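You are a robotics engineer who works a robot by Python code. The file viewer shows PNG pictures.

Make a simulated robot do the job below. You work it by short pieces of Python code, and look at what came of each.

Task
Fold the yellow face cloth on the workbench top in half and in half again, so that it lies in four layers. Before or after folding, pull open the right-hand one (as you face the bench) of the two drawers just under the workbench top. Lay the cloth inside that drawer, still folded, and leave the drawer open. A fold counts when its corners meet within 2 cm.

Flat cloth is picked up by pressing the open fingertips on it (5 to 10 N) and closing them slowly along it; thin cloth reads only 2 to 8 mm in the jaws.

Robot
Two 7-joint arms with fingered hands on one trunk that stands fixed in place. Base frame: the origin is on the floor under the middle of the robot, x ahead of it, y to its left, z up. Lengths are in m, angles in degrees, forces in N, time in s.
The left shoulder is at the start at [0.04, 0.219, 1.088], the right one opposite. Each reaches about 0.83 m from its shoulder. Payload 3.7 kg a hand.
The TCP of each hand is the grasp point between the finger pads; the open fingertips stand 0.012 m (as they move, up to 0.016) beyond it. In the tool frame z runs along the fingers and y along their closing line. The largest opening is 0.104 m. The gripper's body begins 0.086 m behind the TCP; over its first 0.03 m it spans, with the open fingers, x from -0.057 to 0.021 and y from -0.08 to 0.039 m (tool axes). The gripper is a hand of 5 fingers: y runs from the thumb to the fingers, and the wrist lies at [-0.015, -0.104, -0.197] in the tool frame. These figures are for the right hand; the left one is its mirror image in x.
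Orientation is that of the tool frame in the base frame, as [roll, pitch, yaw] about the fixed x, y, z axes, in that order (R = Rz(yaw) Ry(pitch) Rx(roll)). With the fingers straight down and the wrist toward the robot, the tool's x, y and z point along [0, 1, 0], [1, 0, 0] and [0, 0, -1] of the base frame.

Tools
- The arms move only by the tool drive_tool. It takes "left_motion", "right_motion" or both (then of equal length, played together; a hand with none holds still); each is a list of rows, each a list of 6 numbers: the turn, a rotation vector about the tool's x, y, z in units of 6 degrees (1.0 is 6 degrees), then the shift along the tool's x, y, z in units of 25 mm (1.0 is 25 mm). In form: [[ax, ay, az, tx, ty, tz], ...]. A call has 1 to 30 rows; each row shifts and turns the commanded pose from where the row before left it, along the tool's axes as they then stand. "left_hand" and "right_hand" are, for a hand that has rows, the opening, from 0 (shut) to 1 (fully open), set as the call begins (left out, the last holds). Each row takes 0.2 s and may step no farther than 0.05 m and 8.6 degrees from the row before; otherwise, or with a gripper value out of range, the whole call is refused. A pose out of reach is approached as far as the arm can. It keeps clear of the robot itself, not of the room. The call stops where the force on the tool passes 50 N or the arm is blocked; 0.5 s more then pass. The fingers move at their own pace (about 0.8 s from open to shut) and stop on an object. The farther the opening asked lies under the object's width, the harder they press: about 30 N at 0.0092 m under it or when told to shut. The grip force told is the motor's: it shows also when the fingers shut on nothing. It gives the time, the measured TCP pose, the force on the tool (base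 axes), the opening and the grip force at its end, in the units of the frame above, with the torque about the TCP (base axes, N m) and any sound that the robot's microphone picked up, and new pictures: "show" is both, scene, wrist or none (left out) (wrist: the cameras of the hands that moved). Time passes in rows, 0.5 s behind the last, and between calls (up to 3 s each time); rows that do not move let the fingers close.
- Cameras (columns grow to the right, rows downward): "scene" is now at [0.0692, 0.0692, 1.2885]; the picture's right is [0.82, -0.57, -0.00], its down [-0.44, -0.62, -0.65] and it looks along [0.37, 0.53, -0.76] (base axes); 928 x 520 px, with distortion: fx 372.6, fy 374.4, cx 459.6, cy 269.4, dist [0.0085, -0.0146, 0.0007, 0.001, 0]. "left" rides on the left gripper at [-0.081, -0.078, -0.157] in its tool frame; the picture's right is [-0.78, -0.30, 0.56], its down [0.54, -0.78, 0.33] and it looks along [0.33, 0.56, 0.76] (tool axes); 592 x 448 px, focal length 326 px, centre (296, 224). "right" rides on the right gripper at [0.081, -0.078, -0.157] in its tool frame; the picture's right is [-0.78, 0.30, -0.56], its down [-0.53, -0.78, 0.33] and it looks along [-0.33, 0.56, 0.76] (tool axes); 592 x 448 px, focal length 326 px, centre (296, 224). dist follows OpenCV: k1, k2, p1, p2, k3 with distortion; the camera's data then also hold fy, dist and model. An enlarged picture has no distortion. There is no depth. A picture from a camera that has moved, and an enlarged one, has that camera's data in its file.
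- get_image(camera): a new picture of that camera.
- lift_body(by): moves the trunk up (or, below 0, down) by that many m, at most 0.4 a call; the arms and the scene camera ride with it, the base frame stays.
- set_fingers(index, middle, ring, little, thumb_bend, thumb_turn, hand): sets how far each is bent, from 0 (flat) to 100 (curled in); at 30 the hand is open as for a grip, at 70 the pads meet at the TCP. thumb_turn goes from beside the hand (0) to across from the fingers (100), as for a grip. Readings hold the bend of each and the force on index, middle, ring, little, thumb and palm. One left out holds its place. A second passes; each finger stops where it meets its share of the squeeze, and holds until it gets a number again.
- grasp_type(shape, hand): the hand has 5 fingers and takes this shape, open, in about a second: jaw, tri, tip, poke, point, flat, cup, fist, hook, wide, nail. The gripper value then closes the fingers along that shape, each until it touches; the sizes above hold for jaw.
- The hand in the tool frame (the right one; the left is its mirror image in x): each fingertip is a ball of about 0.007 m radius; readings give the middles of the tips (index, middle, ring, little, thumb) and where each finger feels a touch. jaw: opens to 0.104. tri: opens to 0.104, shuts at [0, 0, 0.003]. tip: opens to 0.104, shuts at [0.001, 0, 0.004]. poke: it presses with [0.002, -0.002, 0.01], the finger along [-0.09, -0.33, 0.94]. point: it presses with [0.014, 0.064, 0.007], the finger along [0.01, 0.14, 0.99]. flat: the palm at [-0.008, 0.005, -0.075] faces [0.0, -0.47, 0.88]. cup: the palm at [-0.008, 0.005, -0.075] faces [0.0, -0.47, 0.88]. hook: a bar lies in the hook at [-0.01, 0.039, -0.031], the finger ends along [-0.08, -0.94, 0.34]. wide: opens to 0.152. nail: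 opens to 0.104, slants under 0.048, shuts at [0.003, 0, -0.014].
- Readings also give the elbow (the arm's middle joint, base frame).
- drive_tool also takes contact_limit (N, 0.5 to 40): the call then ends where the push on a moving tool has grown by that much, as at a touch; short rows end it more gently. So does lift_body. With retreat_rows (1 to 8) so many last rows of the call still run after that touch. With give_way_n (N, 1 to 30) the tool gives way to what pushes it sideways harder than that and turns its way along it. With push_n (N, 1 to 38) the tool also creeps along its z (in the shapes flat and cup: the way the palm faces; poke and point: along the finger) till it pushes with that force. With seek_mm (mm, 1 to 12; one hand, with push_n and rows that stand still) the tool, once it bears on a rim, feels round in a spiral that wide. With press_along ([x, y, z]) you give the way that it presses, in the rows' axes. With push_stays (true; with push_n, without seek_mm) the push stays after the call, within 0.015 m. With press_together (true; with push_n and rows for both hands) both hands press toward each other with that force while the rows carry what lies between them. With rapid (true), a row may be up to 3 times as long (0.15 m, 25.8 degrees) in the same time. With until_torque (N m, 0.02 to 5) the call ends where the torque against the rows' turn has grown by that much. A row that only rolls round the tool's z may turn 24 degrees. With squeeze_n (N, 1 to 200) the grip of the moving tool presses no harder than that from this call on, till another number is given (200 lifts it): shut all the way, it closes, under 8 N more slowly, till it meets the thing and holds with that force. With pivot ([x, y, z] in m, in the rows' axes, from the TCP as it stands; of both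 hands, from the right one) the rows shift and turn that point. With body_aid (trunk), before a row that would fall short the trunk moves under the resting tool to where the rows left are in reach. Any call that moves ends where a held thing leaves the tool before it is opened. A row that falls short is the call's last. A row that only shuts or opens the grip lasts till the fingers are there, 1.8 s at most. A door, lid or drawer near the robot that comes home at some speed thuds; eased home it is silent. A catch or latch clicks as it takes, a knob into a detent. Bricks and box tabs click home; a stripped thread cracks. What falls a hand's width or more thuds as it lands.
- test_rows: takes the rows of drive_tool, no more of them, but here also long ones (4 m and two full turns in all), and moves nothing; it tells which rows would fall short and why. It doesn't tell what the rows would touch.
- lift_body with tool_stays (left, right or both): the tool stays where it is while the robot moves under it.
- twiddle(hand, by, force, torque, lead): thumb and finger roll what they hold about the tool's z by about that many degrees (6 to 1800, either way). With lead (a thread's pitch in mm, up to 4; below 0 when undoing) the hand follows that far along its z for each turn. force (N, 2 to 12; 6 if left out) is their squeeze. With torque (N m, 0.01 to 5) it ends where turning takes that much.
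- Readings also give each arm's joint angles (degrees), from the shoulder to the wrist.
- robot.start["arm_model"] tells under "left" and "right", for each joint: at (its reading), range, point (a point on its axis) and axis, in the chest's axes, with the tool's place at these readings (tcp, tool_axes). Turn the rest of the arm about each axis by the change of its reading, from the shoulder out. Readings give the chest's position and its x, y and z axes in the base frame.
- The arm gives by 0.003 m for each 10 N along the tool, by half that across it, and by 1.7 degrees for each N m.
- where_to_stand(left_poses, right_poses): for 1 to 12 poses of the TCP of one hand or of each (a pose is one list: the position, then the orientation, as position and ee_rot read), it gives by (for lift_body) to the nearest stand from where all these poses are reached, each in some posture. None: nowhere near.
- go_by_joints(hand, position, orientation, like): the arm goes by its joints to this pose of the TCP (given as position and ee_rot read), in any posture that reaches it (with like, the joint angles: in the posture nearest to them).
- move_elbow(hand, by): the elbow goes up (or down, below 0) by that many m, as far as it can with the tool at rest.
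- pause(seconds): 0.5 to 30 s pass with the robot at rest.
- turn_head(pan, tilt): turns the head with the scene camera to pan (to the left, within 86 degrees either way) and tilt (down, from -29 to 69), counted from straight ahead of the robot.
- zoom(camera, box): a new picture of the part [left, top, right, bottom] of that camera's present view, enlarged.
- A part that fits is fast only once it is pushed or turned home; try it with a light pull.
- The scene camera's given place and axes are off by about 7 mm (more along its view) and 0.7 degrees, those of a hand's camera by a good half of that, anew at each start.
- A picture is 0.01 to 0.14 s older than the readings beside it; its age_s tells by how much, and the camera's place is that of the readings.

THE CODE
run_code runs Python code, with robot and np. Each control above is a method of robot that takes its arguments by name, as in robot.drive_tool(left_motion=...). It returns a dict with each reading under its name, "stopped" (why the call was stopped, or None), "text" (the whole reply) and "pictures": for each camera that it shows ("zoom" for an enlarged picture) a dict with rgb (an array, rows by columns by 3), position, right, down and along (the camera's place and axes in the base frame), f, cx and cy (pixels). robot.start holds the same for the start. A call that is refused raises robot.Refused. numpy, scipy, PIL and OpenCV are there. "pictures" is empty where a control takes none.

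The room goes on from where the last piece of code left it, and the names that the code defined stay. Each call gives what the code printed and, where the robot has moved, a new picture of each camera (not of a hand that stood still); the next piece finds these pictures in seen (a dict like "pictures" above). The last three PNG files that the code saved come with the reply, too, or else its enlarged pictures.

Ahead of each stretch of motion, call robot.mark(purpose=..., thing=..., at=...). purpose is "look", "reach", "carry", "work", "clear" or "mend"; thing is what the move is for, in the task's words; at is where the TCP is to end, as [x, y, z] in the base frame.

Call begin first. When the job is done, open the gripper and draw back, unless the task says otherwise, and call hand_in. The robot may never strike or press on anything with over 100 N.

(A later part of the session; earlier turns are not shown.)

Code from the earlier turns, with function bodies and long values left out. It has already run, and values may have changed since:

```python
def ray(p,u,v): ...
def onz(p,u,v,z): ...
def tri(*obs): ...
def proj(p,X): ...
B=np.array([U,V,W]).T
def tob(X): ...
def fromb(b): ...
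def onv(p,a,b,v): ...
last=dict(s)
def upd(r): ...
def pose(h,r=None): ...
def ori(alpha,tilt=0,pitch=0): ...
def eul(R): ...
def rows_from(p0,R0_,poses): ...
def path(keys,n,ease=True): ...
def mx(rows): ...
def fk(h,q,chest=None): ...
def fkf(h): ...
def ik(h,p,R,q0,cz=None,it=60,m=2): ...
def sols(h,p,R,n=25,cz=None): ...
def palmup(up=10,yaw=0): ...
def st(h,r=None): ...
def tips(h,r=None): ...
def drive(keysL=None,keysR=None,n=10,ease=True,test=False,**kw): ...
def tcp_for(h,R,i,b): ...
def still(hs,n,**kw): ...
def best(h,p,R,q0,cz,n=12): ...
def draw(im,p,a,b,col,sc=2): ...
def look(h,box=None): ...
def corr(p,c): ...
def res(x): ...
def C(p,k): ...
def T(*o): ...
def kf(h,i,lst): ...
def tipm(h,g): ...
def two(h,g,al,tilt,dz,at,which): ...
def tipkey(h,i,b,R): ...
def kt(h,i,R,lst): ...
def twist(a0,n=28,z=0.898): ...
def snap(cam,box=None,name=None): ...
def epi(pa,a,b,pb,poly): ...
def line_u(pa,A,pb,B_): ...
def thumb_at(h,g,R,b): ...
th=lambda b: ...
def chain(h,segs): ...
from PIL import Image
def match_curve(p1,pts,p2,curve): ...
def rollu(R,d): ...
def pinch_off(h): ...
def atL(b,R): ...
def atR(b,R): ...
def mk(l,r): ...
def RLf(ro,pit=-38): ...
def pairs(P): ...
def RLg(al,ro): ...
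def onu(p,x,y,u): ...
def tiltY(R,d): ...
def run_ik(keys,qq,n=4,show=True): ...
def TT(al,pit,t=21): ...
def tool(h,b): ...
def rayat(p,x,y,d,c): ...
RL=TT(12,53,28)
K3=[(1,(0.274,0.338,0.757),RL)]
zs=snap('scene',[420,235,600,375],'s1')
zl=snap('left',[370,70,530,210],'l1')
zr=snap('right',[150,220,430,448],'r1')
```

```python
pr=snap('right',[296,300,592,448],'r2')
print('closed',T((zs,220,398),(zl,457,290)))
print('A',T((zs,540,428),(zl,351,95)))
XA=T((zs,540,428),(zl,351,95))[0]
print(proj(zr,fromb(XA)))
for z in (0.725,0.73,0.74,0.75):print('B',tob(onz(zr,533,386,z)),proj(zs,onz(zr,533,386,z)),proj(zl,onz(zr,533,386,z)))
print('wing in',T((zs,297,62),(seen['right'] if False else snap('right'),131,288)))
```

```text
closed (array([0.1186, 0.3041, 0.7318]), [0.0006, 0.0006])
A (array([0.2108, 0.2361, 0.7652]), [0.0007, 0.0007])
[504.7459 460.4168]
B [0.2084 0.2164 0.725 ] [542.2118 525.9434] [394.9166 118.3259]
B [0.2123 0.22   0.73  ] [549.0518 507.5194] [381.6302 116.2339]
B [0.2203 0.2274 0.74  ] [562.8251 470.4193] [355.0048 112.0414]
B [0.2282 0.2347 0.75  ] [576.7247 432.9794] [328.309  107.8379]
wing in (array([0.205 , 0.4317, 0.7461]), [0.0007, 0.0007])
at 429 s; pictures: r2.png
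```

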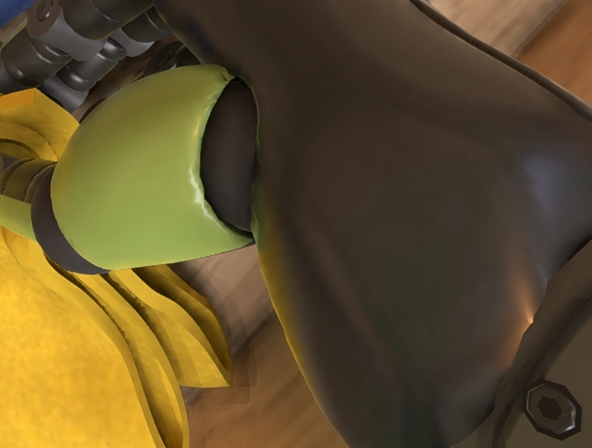

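```python
K4=[(0.3,(0.279,0.339,0.766),RL),(0.7,(0.315,0.343,0.767),RL),(1,(0.345,0.343,0.795),TT(12,50,24))]
robot.mark(purpose='clear',thing='yellow face cloth',at=list(fromb(K4[-1][1])))
drive(keysR=K4,n=14,right_hand=0.33)
print(tips('right'))
zs=snap('scene',[420,235,600,375],'s1')
zl=snap('left',[350,70,510,210],'l1')
zr=snap('right',[120,240,400,448],'r1')
```

```text
right t 431.8 stop None P [0.3451 0.3433 0.7932] z [-0.77  0.25 -0.59] y [ 0.63  0.13 -0.77] F [-0.6  0.   0.3] gap 0.034 gf 0.1 ff [0.0, 0.0, 0.0, 0.0, 0.1, 0.0] q [ 76.  29. -79.  89.  88. -75. 107.] chest 1.032
["right joints allow a turn about the tool's z of: [80.0, -170.0]"]
[[0.3583 0.3532 0.7739]
 [0.3559 0.3366 0.7699]
 [0.3568 0.3202 0.7663]
 [0.3662 0.3027 0.7679]
 [0.327  0.3405 0.8104]]
at 432 s; pictures: scene, right, s1.png, l1.png, r1.png
```

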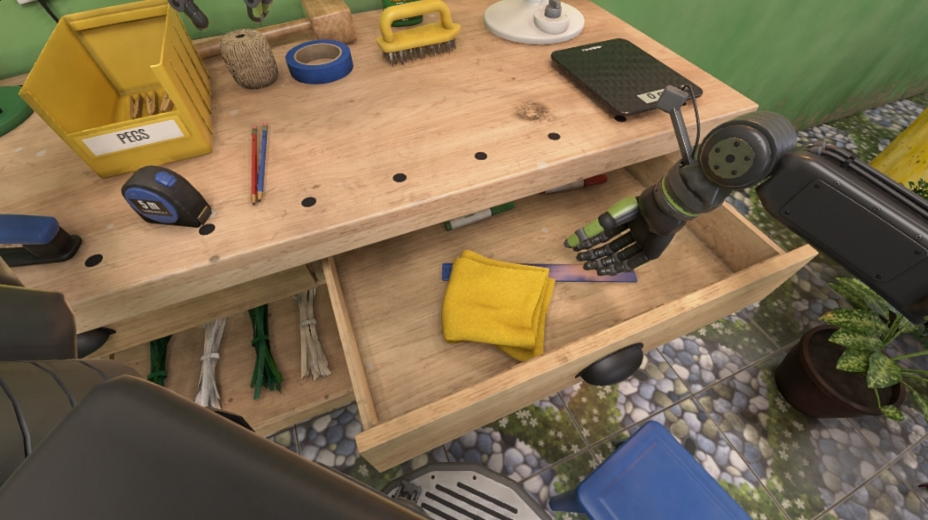

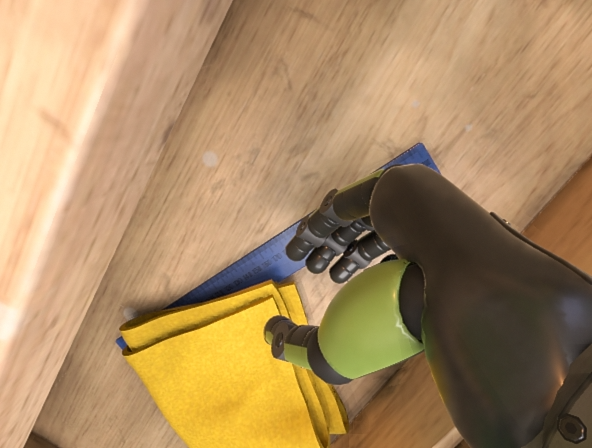

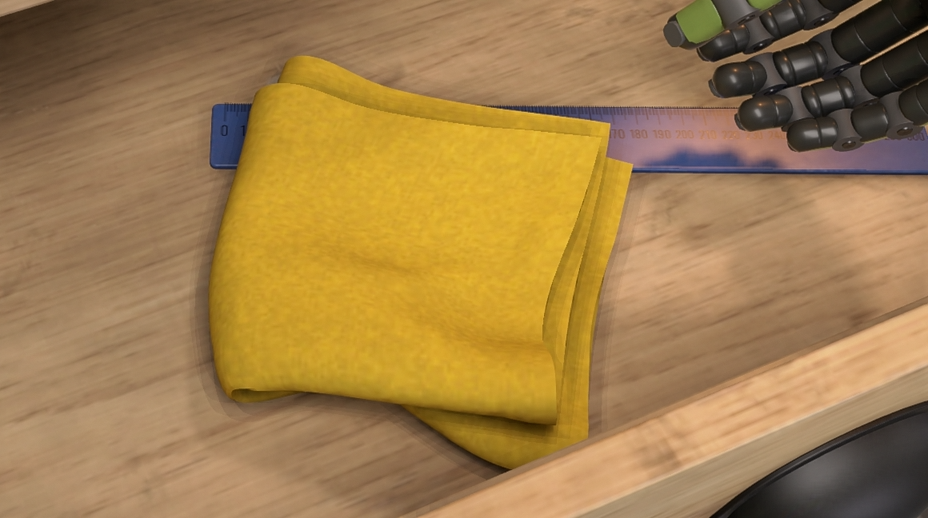

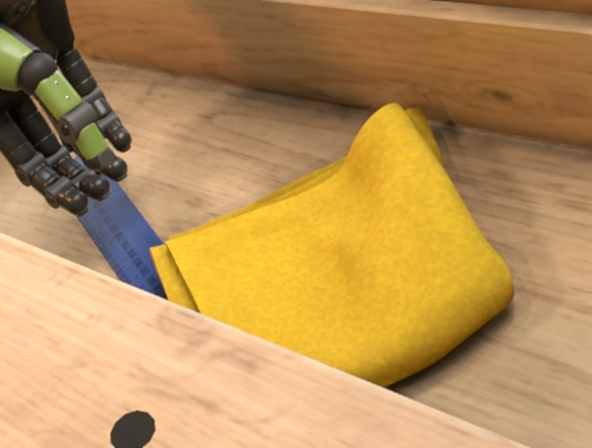

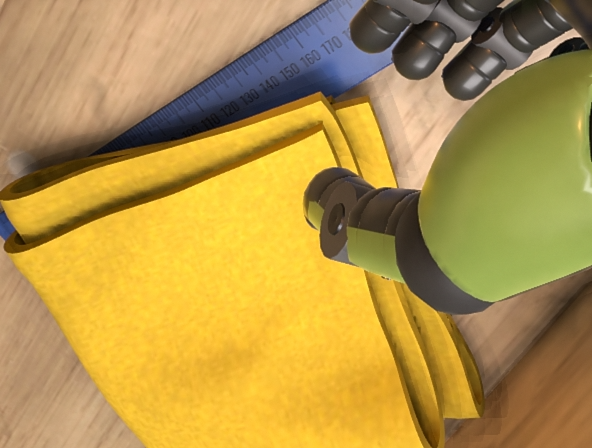

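```python
zs=snap('scene',[520,248,580,298],'s1')
zr=snap('right',[245,262,325,322],'r1')
zl=snap('left',[375,120,435,170],'l1')
```

```text
at 432 s; pictures: s1.png, r1.png, l1.png
```

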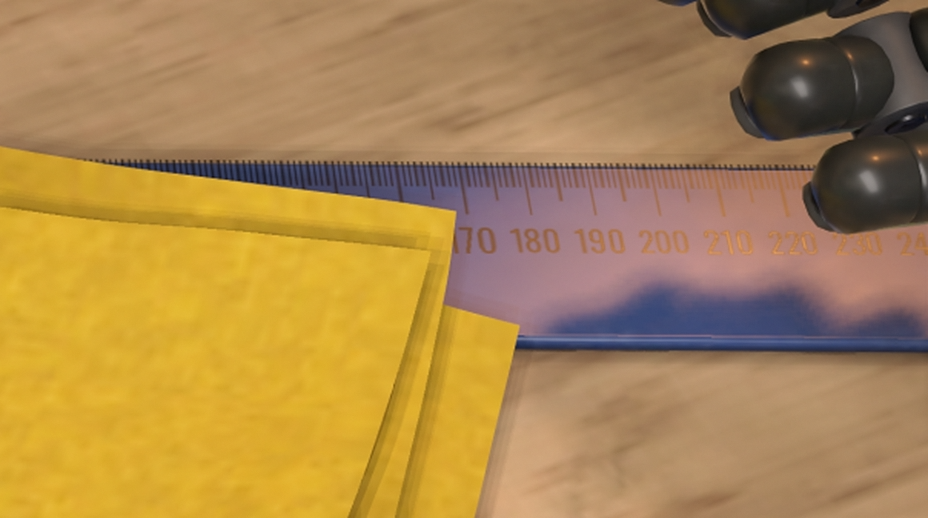

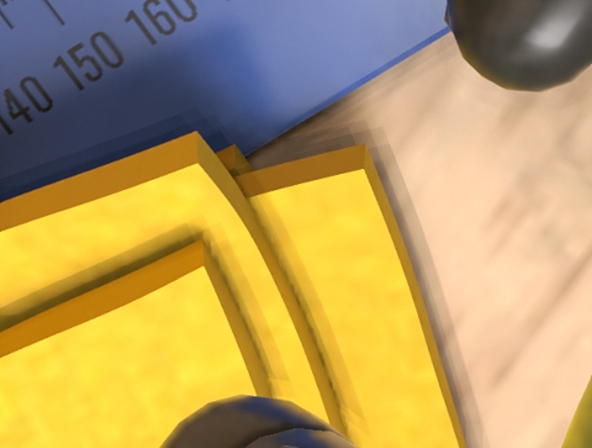

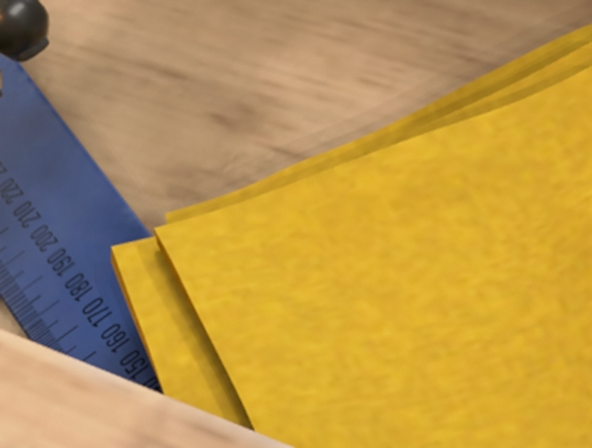

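```python
P={}
for k_,a,b,c in (('Ba',(429,252),(204,265),(155,229)),('Ta',(456,212),(198,164),(112,248)),('Tb',(519,325),(366,168),(167,212))):
    X,e=T((zs,*a),(zr,*b),(zl,*c));P[k_]=X;print(k_,X,e,T((zs,*a),(zr,*b)))
for z in (0.723,0.726,0.729):
    print(z,tob(onz(zr,236,146,z)))
P['Bb']=tob(onz(zr,238,168,P['Tb'][2]-0.004))
pairs(P)
zs2=snap('scene',[490,315,570,375],'s2')
zr2=snap('right',[290,385,374,448],'r2')
zl2=snap('left',[430,80,490,130],'l2')
```

```text
Ba [0.3028 0.3453 0.7467] [0.0016, 0.0017, 0.0015] (array([0.3035, 0.3459, 0.7473]), [0.0013, 0.0013])
Ta [0.3112 0.3512 0.7448] [0.0018, 0.0017, 0.0015] (array([0.3119, 0.3517, 0.7456]), [0.0014, 0.0014])
Tb [0.315  0.3351 0.7341] [0.0016, 0.0017, 0.0018] (array([0.3158, 0.3359, 0.7347]), [0.0013, 0.0013])
0.723 [0.3036 0.3482 0.723 ]
0.726 [0.3051 0.3486 0.726 ]
0.729 [0.3066 0.3489 0.729 ]
Ba [0.3028 0.3453 0.7467]
Ta [0.3112 0.3512 0.7448]
Tb [0.315  0.3351 0.7341]
Bb [0.305  0.3475 0.7301]
Ba-Ta 1.0/1.0, Ba-Tb 1.6/2.0, Ba-Bb 0.3/1.7, Ta-Tb 1.7/2.0, Ta-Bb 0.7/1.6, Tb-Bb 1.6/1.6
at 432 s; pictures: s2.png, r2.png, l2.png
```

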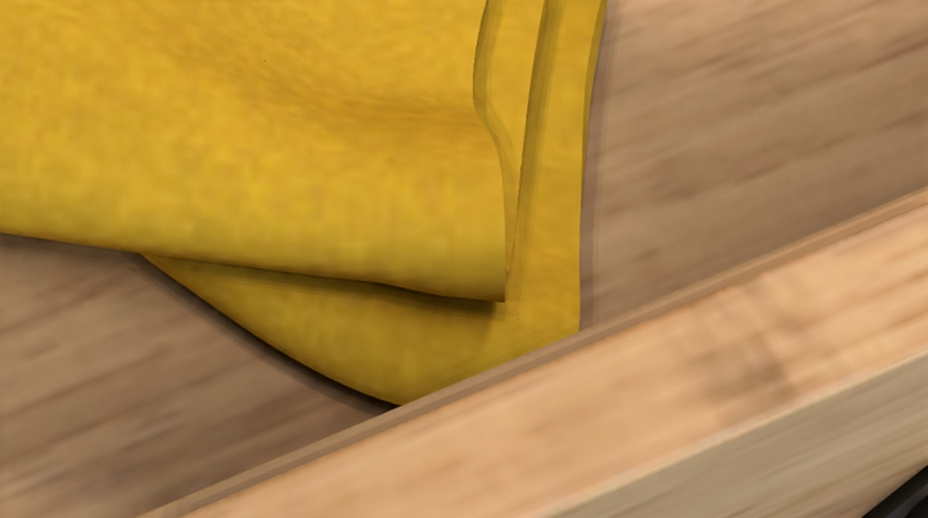

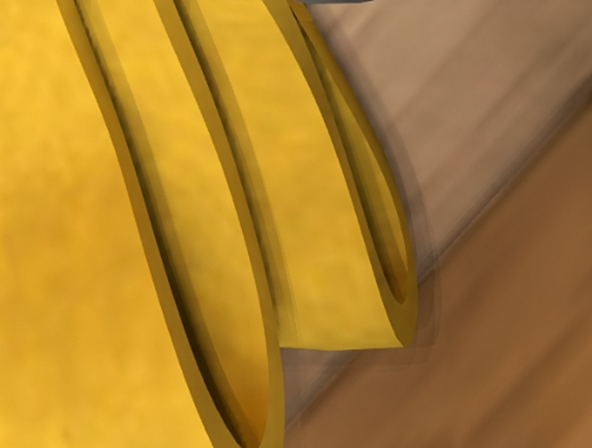

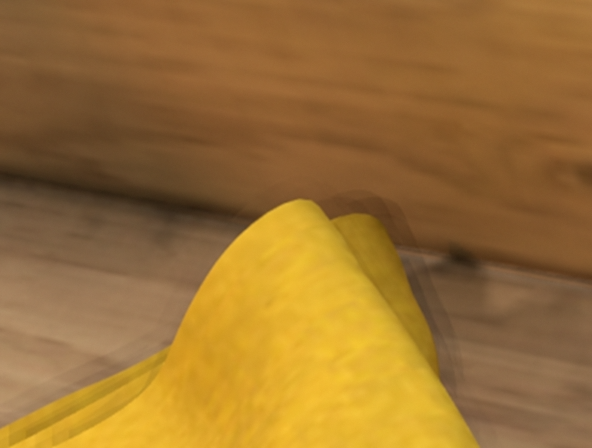

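```python
print('A',T((zs2,505,300),(zl2,305,203)),T((zr2,255,462),(zl2,305,203)))
print('B',T((zr2,405,340),(zl2,366,217)))
XA=T((zs2,505,300),(zl2,305,203))[0];XB=T((zr2,405,340),(zl2,366,217))[0]
print(XA-XB,np.linalg.norm((XA-XB)[:2]),np.linalg.norm(XA-XB))
print(proj(zr2,fromb(XA)),proj(zs2,fromb(XB)))
print(last['chest position'],tob(pose('left')[0]))
```

```text
A (array([0.221 , 0.238 , 0.7578]), [0.0008, 0.0008]) (array([0.2185, 0.2431, 0.761 ]), [0.0022, 0.0022])
B (array([0.2234, 0.2258, 0.738 ]), [0.001, 0.001])
[-0.0024  0.0122  0.0198] 0.012414512031178358 0.02339420543724317
[317.9083 462.4352] [540.3758 412.8316]
[0.0012, 0.0012, 1.032] [-0.0009  0.5865  1.0573]
at 432 s; pictures: none, as the robot has not moved
```

```python
zs3=snap('scene',[500,245,590,305],'s3')
zr3=snap('right',[200,225,320,315],'r3')
zl3=snap('left',[365,115,425,165],'l3')
```

```text
at 432 s; pictures: s3.png, r3.png, l3.png
```

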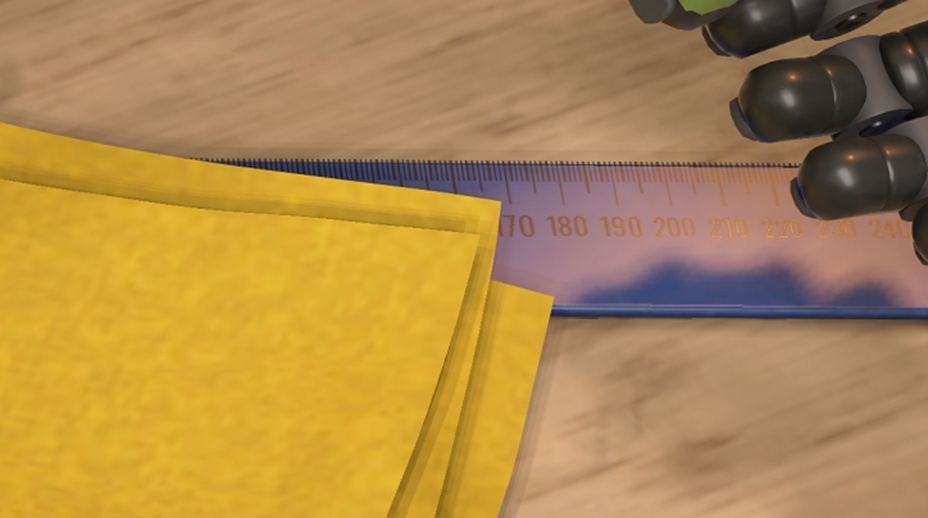

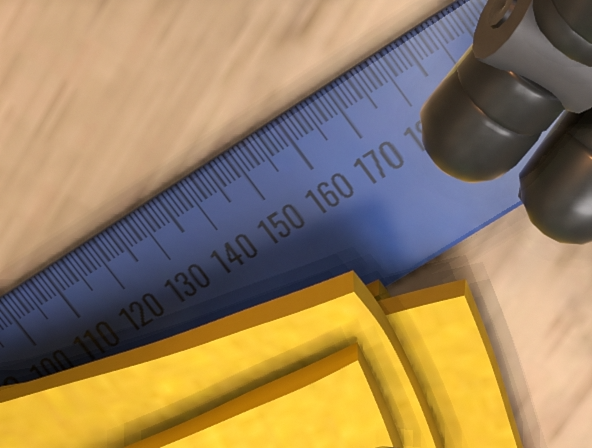

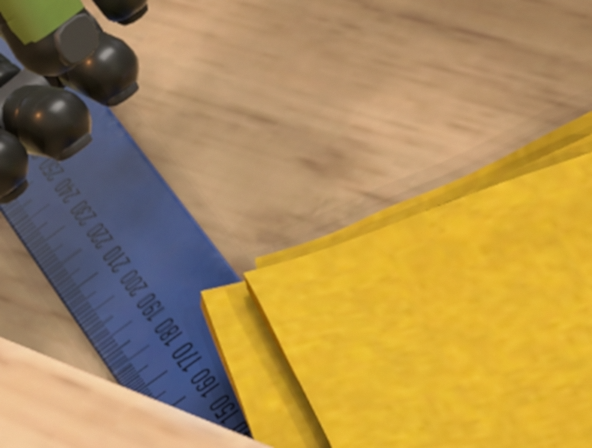

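```python
print('0 of 170',T((zs3,527,227),(zr3,392,157),(zl3,179,347)))
print('tick170',T((zs3,509,204),(zr3,362,139)))
print('tick180',T((zs3,562,205),(zr3,410,107)))
P={}
for k_,a,b,c in (('Ba',(478,235),(359,361),(246,273)),('Ta',(501,201),(353,294),(202,292)),('Tb',(553,297),(466,296),(257,258))):
    X,e=T((zs3,*a),(zr3,*b),(zl3,*c));P[k_]=X;print(k_,X,e,T((zs3,*a),(zr3,*b))[0],T((zl3,*c),(zr3,*b))[0],T((zl3,*c),(zs3,*a))[0])
P['Bb']=tob(onz(zr3,380,296,0.731))
pairs(P)
```

```text
0 of 170 (array([0.3247, 0.356 , 0.7248]), [0.0014, 0.0018, 0.001])
tick170 (array([0.3249, 0.3622, 0.7248]), [0.0013, 0.0013])
tick180 (array([0.3338, 0.3584, 0.7247]), [0.0015, 0.0015])
Ba [0.3026 0.3451 0.7468] [0.0016, 0.0016, 0.0017] [0.3035 0.3458 0.7475] [0.3016 0.3453 0.7463] [0.3029 0.3442 0.7468]
Ta [0.311  0.3512 0.7451] [0.0018, 0.0017, 0.0016] [0.3118 0.3517 0.746 ] [0.3098 0.3516 0.7446] [0.3118 0.3503 0.7445]
Tb [0.3149 0.3351 0.734 ] [0.0017, 0.0016, 0.0017] [0.3157 0.3358 0.7347] [0.3138 0.3353 0.7333] [0.3152 0.3342 0.7338]
Ba [0.3026 0.3451 0.7468]
Ta [0.311  0.3512 0.7451]
Tb [0.3149 0.3351 0.734 ]
Bb [0.3053 0.3476 0.731 ]
Ba-Ta 1.0/1.1, Ba-Tb 1.6/2.0, Ba-Bb 0.4/1.6, Ta-Tb 1.7/2.0, Ta-Bb 0.7/1.6, Tb-Bb 1.6/1.6
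at 432 s; pictures: none, as the robot has not moved
```

```python
upd(robot.pause(seconds=2.0))
zs4=snap('scene',[500,245,590,305],'s3')
zr4=snap('right',[200,225,320,315],'r3')
print(np.abs(zr4['rgb'].astype(float)-zr3['rgb']).mean())
```

```text
6.518834962194338
at 434 s; pictures: scene, s3.png, r3.png
```

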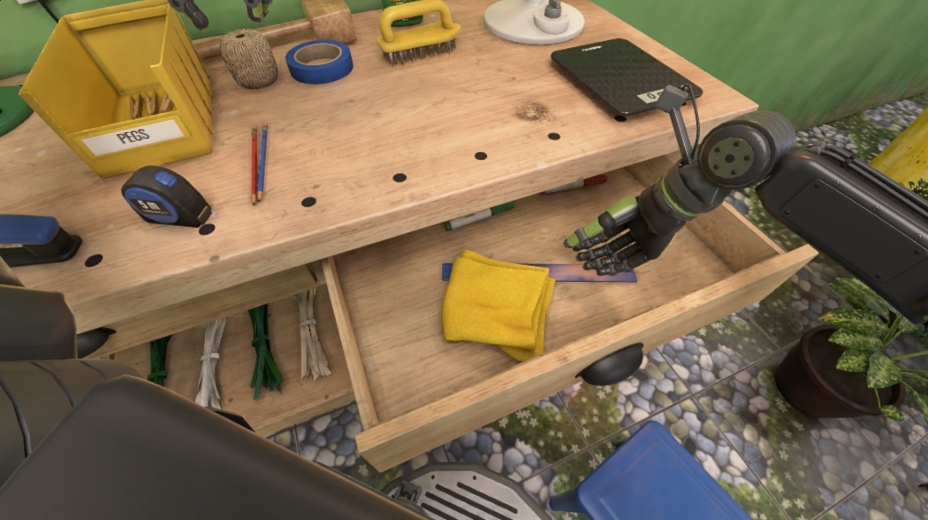

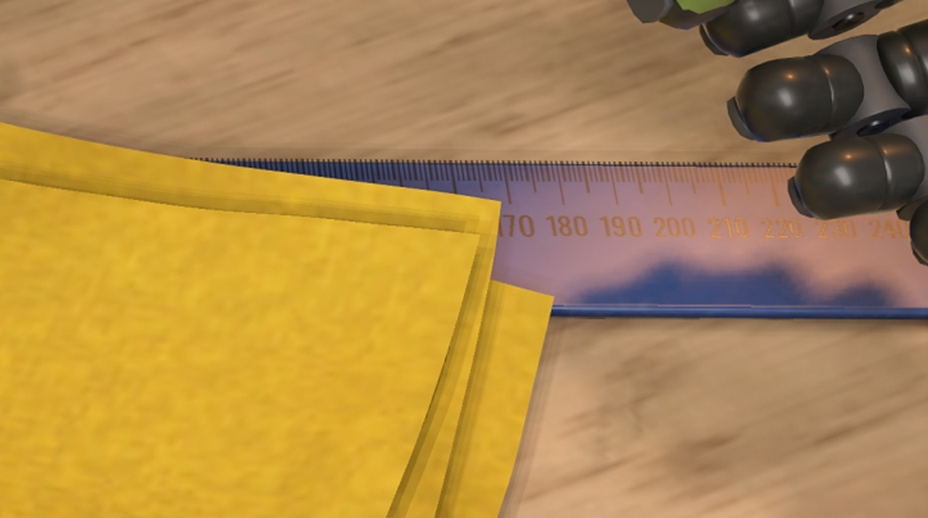

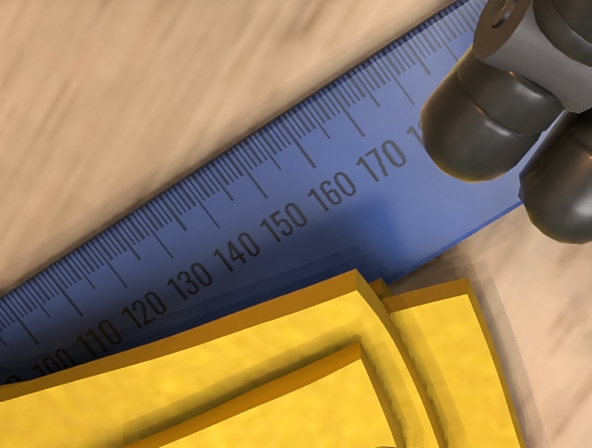

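```python
print(T((zs3,775,100),(zr3,565,198),(zl3,50,122)),tips('right')[1])
RP=TT(12,32,12)
bP=tcp_for('right',RP,0,(0.304,0.347,0.7465))
print(bP)
f=np.array(last['right_fingertips'])
print((bP+(f@RP.T)@B).round(4))
print('cam',bP+tob(RP@np.array((0.081,-0.078,-0.157))))
KP=[(0.65,bP+(0,0,0.022),RP),(1,bP,RP)]
drive(keysR=KP,n=10,test=True)
```

```text
(array([0.3519, 0.3378, 0.7712]), [0.0017, 0.0019, 0.0007]) [0.3555 0.3367 0.77  ]
[0.2863 0.3365 0.7614]
[[0.304  0.347  0.7465]
 [0.305  0.33   0.7438]
 [0.309  0.3137 0.7423]
 [0.3193 0.2979 0.7489]
 [0.2639 0.3321 0.7718]]
cam [0.3003 0.3871 0.9472]
every row is in reach
right fingertips at the last pose, as now bent (base frame): [[0.459, 0.031, 0.747], [0.448, 0.018, 0.744], [0.439, 0.004, 0.743], [0.436, -0.015, 0.75], [0.421, 0.049, 0.773]]
at 434 s; pictures: scene
```

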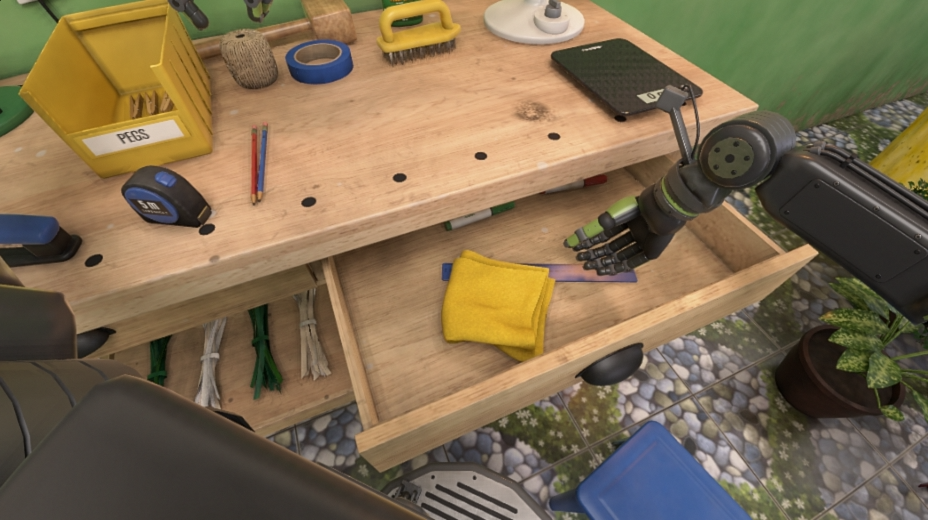

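```python
bP=tcp_for('right',RP,0,(0.3055,0.346,0.745))
KP=[(0.62,bP+(0,0,0.024),RP),(1,bP,RP)]
robot.mark(purpose='work',thing='yellow face cloth (pat the corners flat)',at=list(fromb(bP)))
drive(keysR=KP,n=10,contact_limit=3)
print(tips('right'))
zs4=snap('scene',[500,245,590,305],'s3')
zr4=snap('right',[220,215,340,305],'r3')
zl4=snap('left',[365,115,425,165],'l3')
```

```text
right t 437.7 stop None P [0.286  0.3364 0.7594] z [-0.55  0.1  -0.83] y [ 0.83  0.18 -0.53] F [ 0.1 -0.3  0.9] gap 0.034 gf 0.1 ff [0.1, 0.0, 0.0, 0.1, 0.0, 0.1] q [ 82.  19. -90.  98.  73. -82. 120.] chest 1.0317
["right joints allow a turn about the tool's z of: [100.0, -80.0]"]
[[0.3037 0.3469 0.7445]
 [0.3047 0.3299 0.7417]
 [0.3086 0.3136 0.7403]
 [0.3189 0.2978 0.7468]
 [0.2637 0.332  0.7699]]
at 438 s; pictures: scene, right, s3.png, r3.png, l3.png
```

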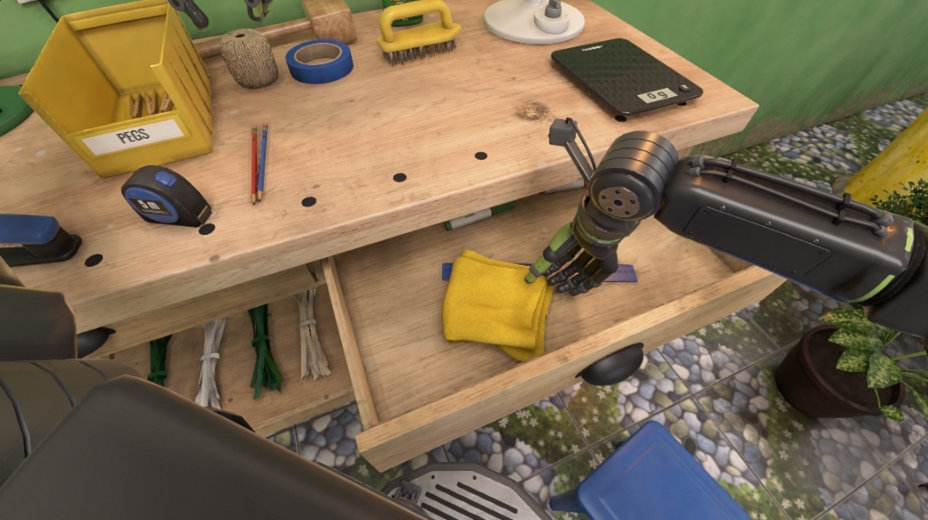

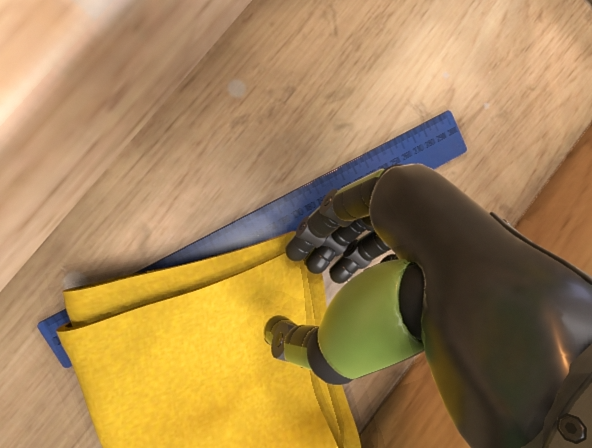

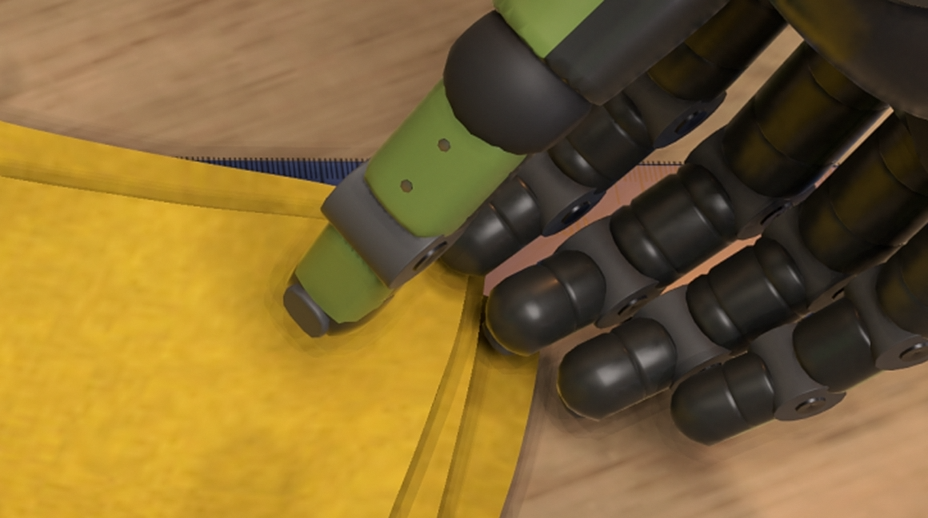

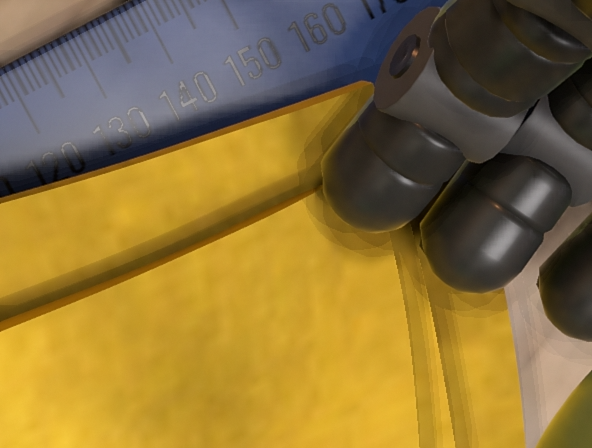

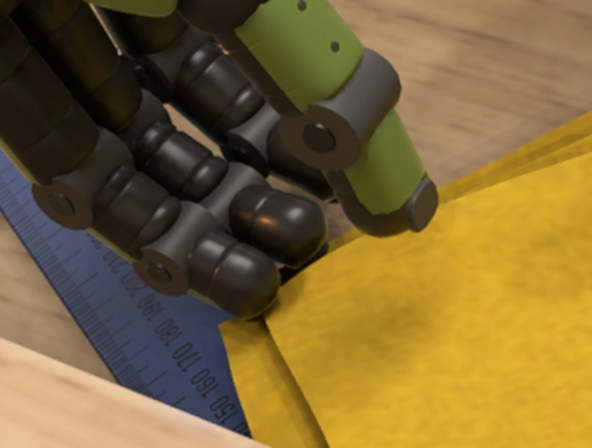

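```python
p_=tob(pose('right')[0])
KU=[(0.4,p_+(0.001,0,0.022),RP),(1,p_+(0.045,0.004,0.06),TT(12,36,12))]
robot.mark(purpose='clear',thing='yellow face cloth',at=list(fromb(KU[-1][1])))
drive(keysR=KU,n=8)
pr=snap('right');c=proj(pr,fromb((0.308,0.345,0.738)));print(c)
zs4=snap('scene',[500,245,590,305],'s3')
zr4=snap('right',[c[0]-50,c[1]-38,c[0]+50,c[1]+38],'r3')
zl4=snap('left',[365,115,425,165],'l3')
```

```text
right t 439.7 stop None P [0.3321 0.3397 0.8213] z [-0.6   0.08 -0.79] y [ 0.79  0.17 -0.58] F [-0.1 -0.6 -0.7] gap 0.034 gf 0.1 ff [0.0, 0.0, 0.0, 0.1, 0.0, 0.0] q [ 85.  23. -84.  91.  82. -85. 109.] chest 1.0401
["right joints allow a turn about the tool's z of: [80.0, -180.0]"]
[260.974  275.0514]
at 440 s; pictures: scene, right, s3.png, r3.png, l3.png
```

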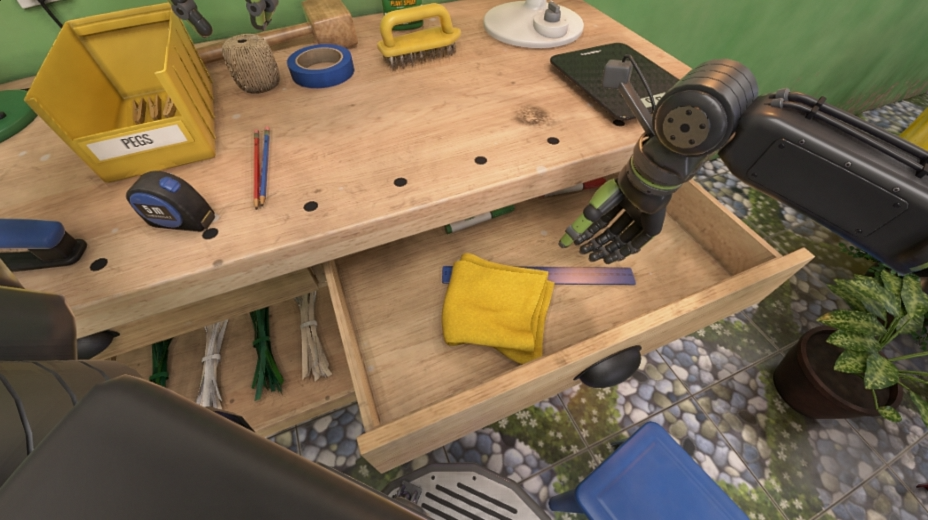

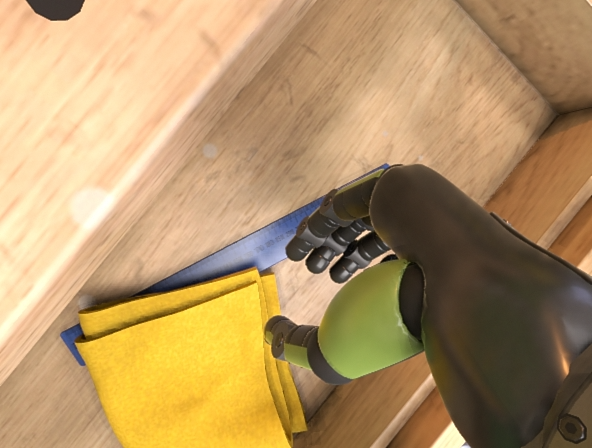

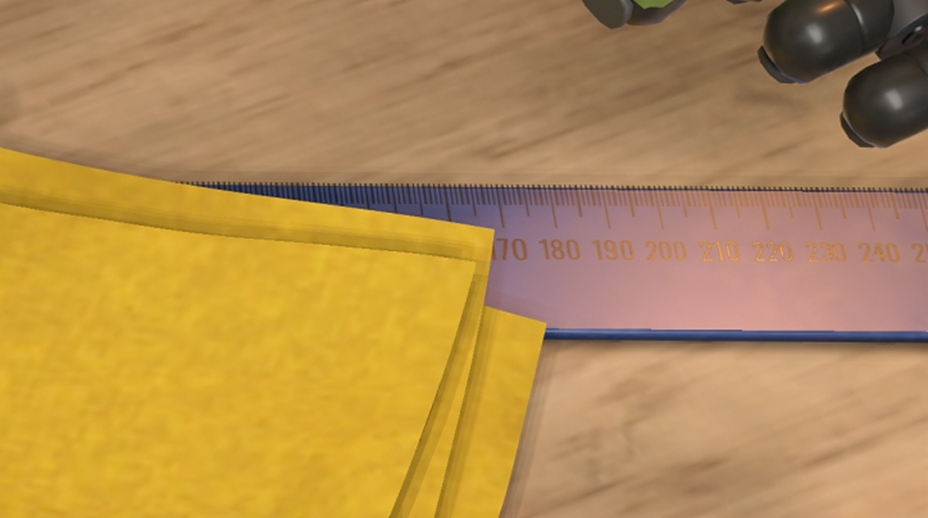

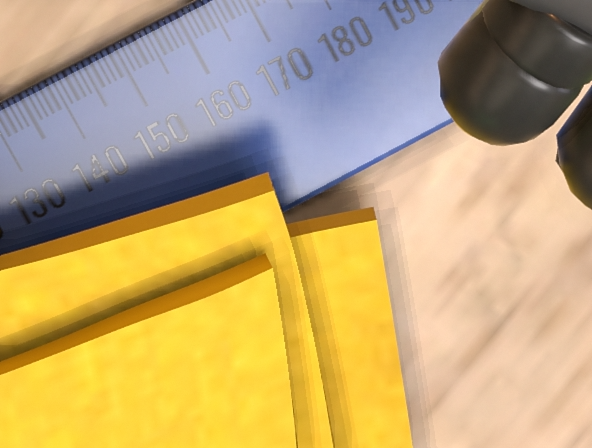

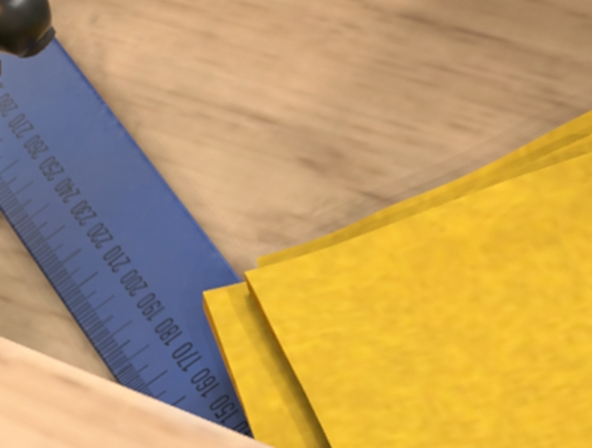

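```python
P2={}
for k_,a,b,c in (('Ba',(474,262),(272,267),(247,272)),('Ta',(494,229),(273,190),(204,292)),('Tb',(546,323),(376,220),(258,258))):
    X,e=T((zs4,*a),(zr4,*b),(zl4,*c));P2[k_]=X;print(k_,X,e)
P2['Bb']=P['Bb']
pairs(P2)
print('0 of 170',T((zs4,521,250),(zr4,299,65),(zl4,179,347)))
```

```text
Ba [0.3032 0.3444 0.7462] [0.0015, 0.001, 0.0015]
Ta [0.3113 0.3506 0.7442] [0.0016, 0.0011, 0.0014]
Tb [0.3149 0.3345 0.7336] [0.0017, 0.0011, 0.0014]
Ba [0.3032 0.3444 0.7462]
Ta [0.3113 0.3506 0.7442]
Tb [0.3149 0.3345 0.7336]
Bb [0.3053 0.3476 0.731 ]
Ba-Ta 1.0/1.0, Ba-Tb 1.5/2.0, Ba-Bb 0.4/1.6, Ta-Tb 1.6/2.0, Ta-Bb 0.7/1.5, Tb-Bb 1.6/1.6
0 of 170 (array([0.3247, 0.3557, 0.7247]), [0.0014, 0.0014, 0.0008])
at 440 s; pictures: none, as the robot has not moved
```

```python
ref_s=snap('scene',[420,235,600,375]);ref_l=snap('left',[350,70,510,210])
bP=tcp_for('right',RP,0,(0.272,0.338,0.7445))
print((bP+(f@RP.T)@B).round(4))
KP=[(0.55,bP+(0.002,0,0.026),RP),(0.85,bP,RP),(1,bP+(0,-0.006,0),RP)]
robot.mark(purpose='work',thing='yellow face cloth (ease its corners off the ruler)',at=list(fromb(bP+(0,-0.012,0))))
rows=chain('right',[(bP+(0.012,0,0.036),RP,4),(bP+(0.001,0,0.016),RP,2),(bP,RP,3),(bP+(0,-0.006,0),RP,3)])
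r=upd(robot.drive_tool(right_motion=rows,contact_limit=5));st('right')
print(tips('right'))
zs=snap('scene',[420,235,600,375],'s1')
zl=snap('left',[350,70,510,210],'l1')
zr=snap('right',[230,190,370,300],'r1')
```

```text
[[0.272  0.338  0.7445]
 [0.273  0.321  0.7418]
 [0.277  0.3047 0.7403]
 [0.2873 0.2889 0.7469]
 [0.2319 0.3231 0.7698]]
right t 445.1 stop None P [0.2543 0.3203 0.7609] z [-0.55  0.1  -0.83] y [ 0.83  0.17 -0.53] F [1.  0.3 1.6] gap 0.0338 gf 0.2 ff [0.1, 0.0, 0.1, 0.0, 0.1, 0.1] q [ 80.  18. -90. 103.  70. -83. 126.] chest 1.043
[[0.2719 0.3308 0.7459]
 [0.2729 0.3138 0.7432]
 [0.2777 0.2985 0.7425]
 [0.2871 0.2817 0.7483]
 [0.2319 0.316  0.7715]]
at 445 s; pictures: scene, right, s1.png, l1.png, r1.png
```

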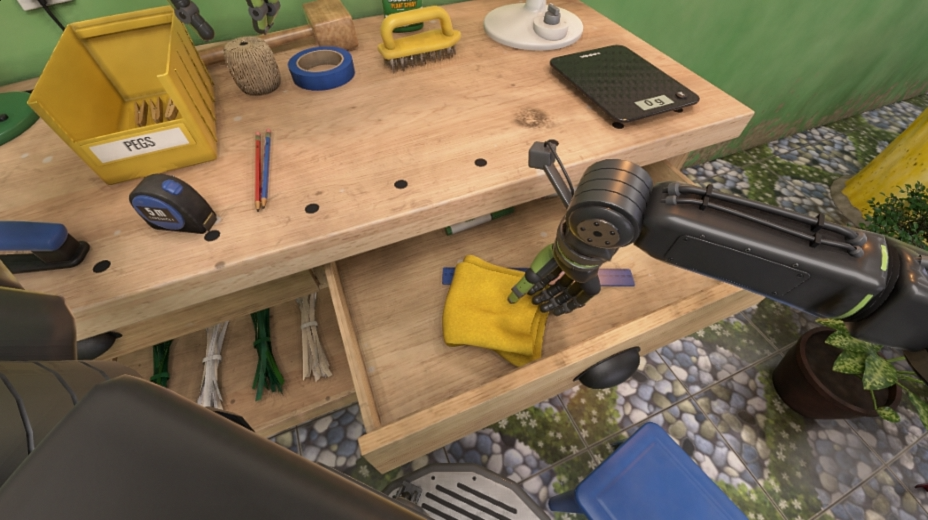

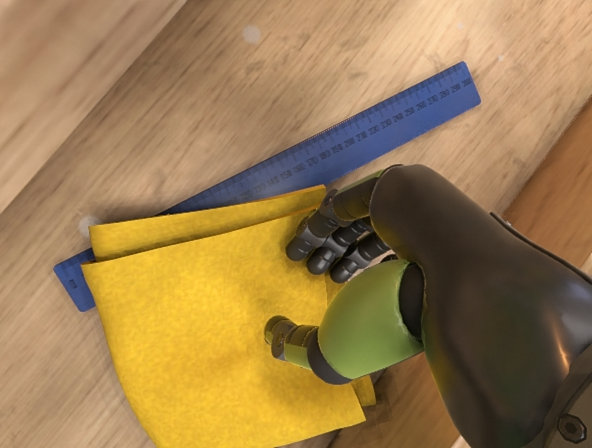

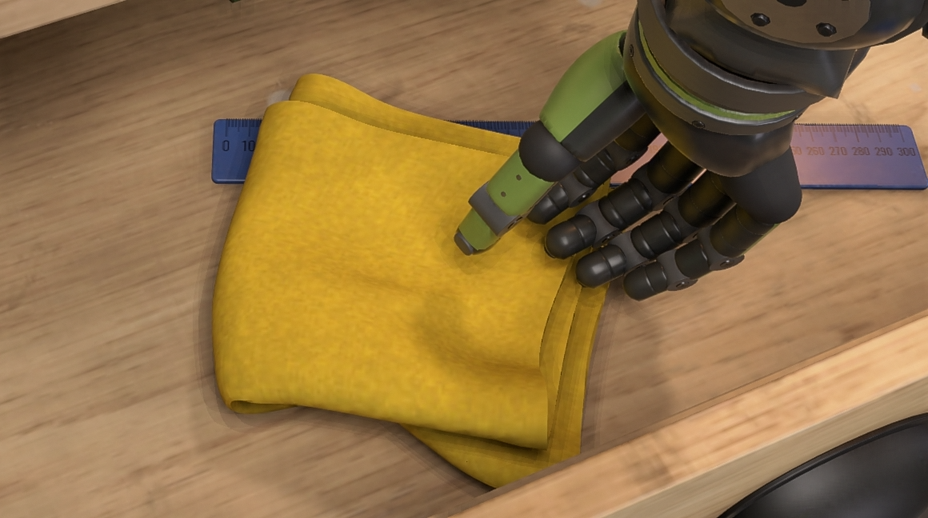

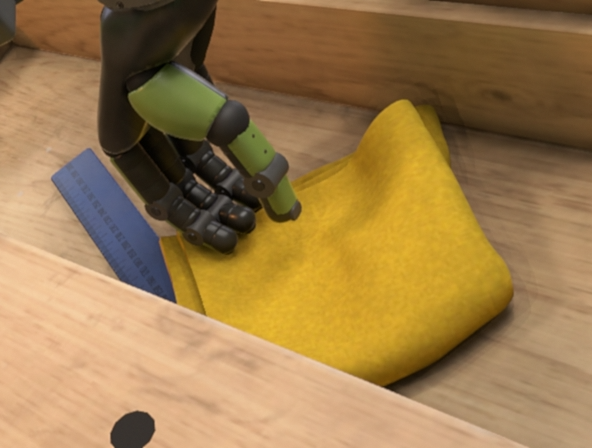

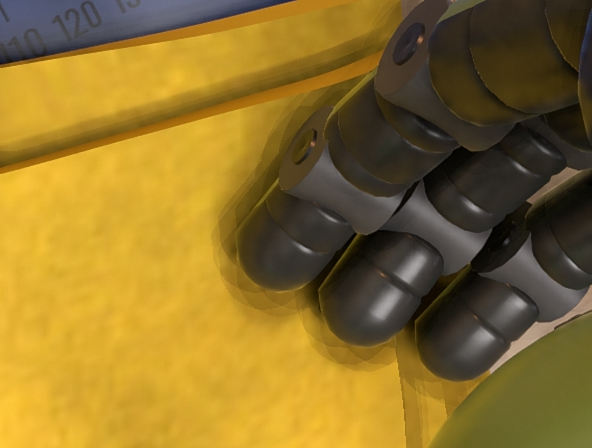

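```python
a=ref_l['rgb'];b=zl['rgb']
Image.fromarray(np.concatenate([a,b],1)).save('l1.png')
zr=snap('right',[280,165,360,225],'r1')
zl5=snap('left',[375,120,435,165],'l2')
for nm,pa,pb in (('Ta',(150,247),(160,238)),('Ba',(166,241),(175,235))):
    print(nm,tob(onz(ref_l,*pa,0.745)),tob(onz(zl,*pb,0.745)))
print('B',tob(onz(ref_l,420,110,0.738)),tob(onz(zl,430,106,0.738)))
```

```text
Ta [0.3104 0.3499 0.745 ] [0.3085 0.3425 0.745 ]
Ba [0.3031 0.3431 0.745 ] [0.3004 0.3378 0.745 ]
B [0.2221 0.2247 0.738 ] [0.2185 0.2213 0.738 ]
at 445 s; pictures: l1.png, r1.png, l2.png
```

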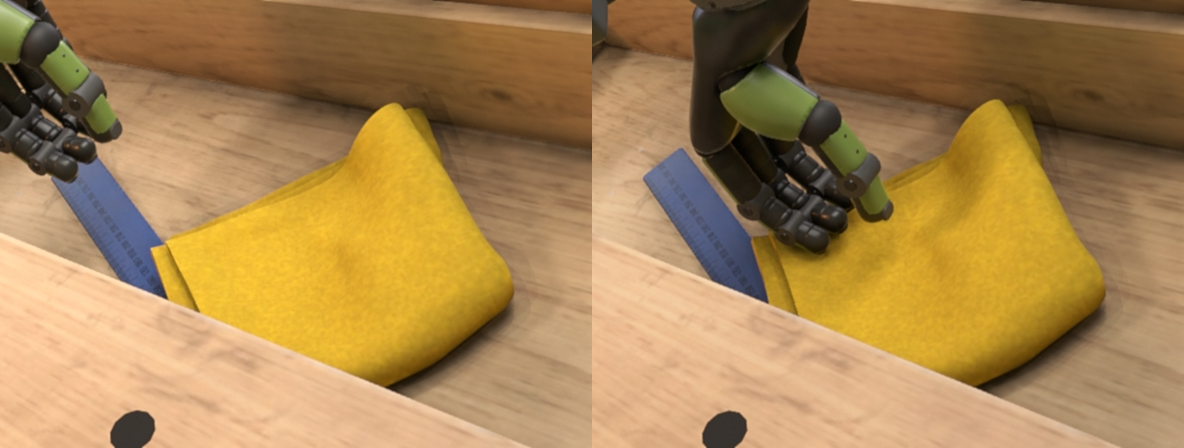

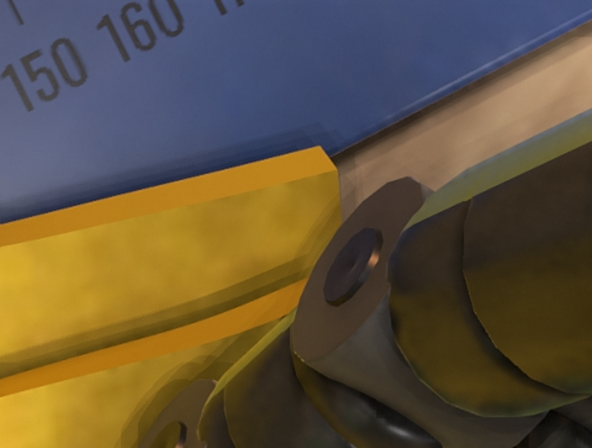

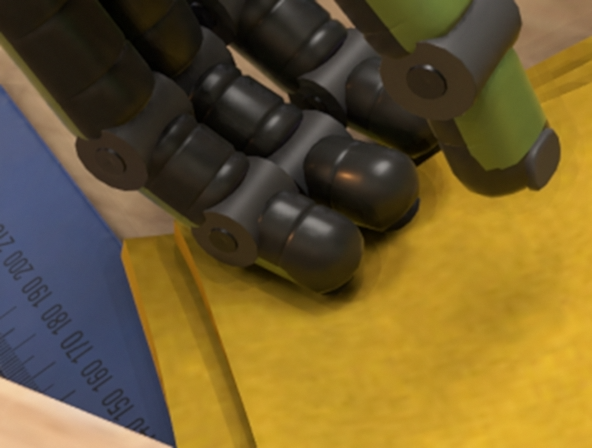

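```python
p_=tob(pose('right')[0])
b1=p_+(0.002,-0.007,-0.0005)
robot.mark(purpose='work',thing='yellow face cloth (ease its corners off the ruler)',at=list(fromb(b1)))
rows=chain('right',[(b1,RP,3),(b1,RP,1)])
r=upd(robot.drive_tool(right_motion=rows,contact_limit=5));st('right')
p_=tob(pose('right')[0])
KU=[(0.4,p_+(0.001,0,0.022),RP),(1,np.array((0.335,0.335,0.825)),TT(12,38,12))]
robot.mark(purpose='clear',thing='yellow face cloth',at=list(fromb(KU[-1][1])))
drive(keysR=KU,n=9)
pr=snap('right');c=proj(pr,fromb((0.309,0.331,0.738)));print(c)
cs=proj(snap('scene'),fromb((0.309,0.331,0.738)));cl=proj(snap('left'),fromb((0.309,0.331,0.738)))
zs4=snap('scene',[cs[0]-45,cs[1]-26,cs[0]+45,cs[1]+26],'s3')
zr4=snap('right',[c[0]-50,c[1]-38,c[0]+50,c[1]+38],'r3')
zl4=snap('left',[cl[0]-30,cl[1]-23,cl[0]+30,cl[1]+23],'l3')
```

```text
right t 446.2 stop None P [0.2558 0.313  0.76  ] z [-0.55  0.1  -0.83] y [ 0.83  0.18 -0.53] F [-0.8  0.6  1.3] gap 0.0344 gf 0.0 ff [0.0, 0.1, 0.1, 0.0, 0.0, 0.0] q [ 80.  19. -91. 105.  70. -83. 127.] chest 1.043
right t 448.5 stop None P [0.3335 0.3371 0.8244] z [-0.63  0.08 -0.77] y [ 0.77  0.16 -0.61] F [ 0.3 -0.   0.1] gap 0.0337 gf 0.0 ff [0.1, 0.0, 0.0, 0.0, 0.0, 0.0] q [ 84.  23. -82.  91.  83. -86. 107.] chest 1.043
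["right joints allow a turn about the tool's z of: [80.0, -180.0]"]
[271.9053 278.3213]
at 448 s; pictures: scene, right, s3.png, r3.png, l3.png
```

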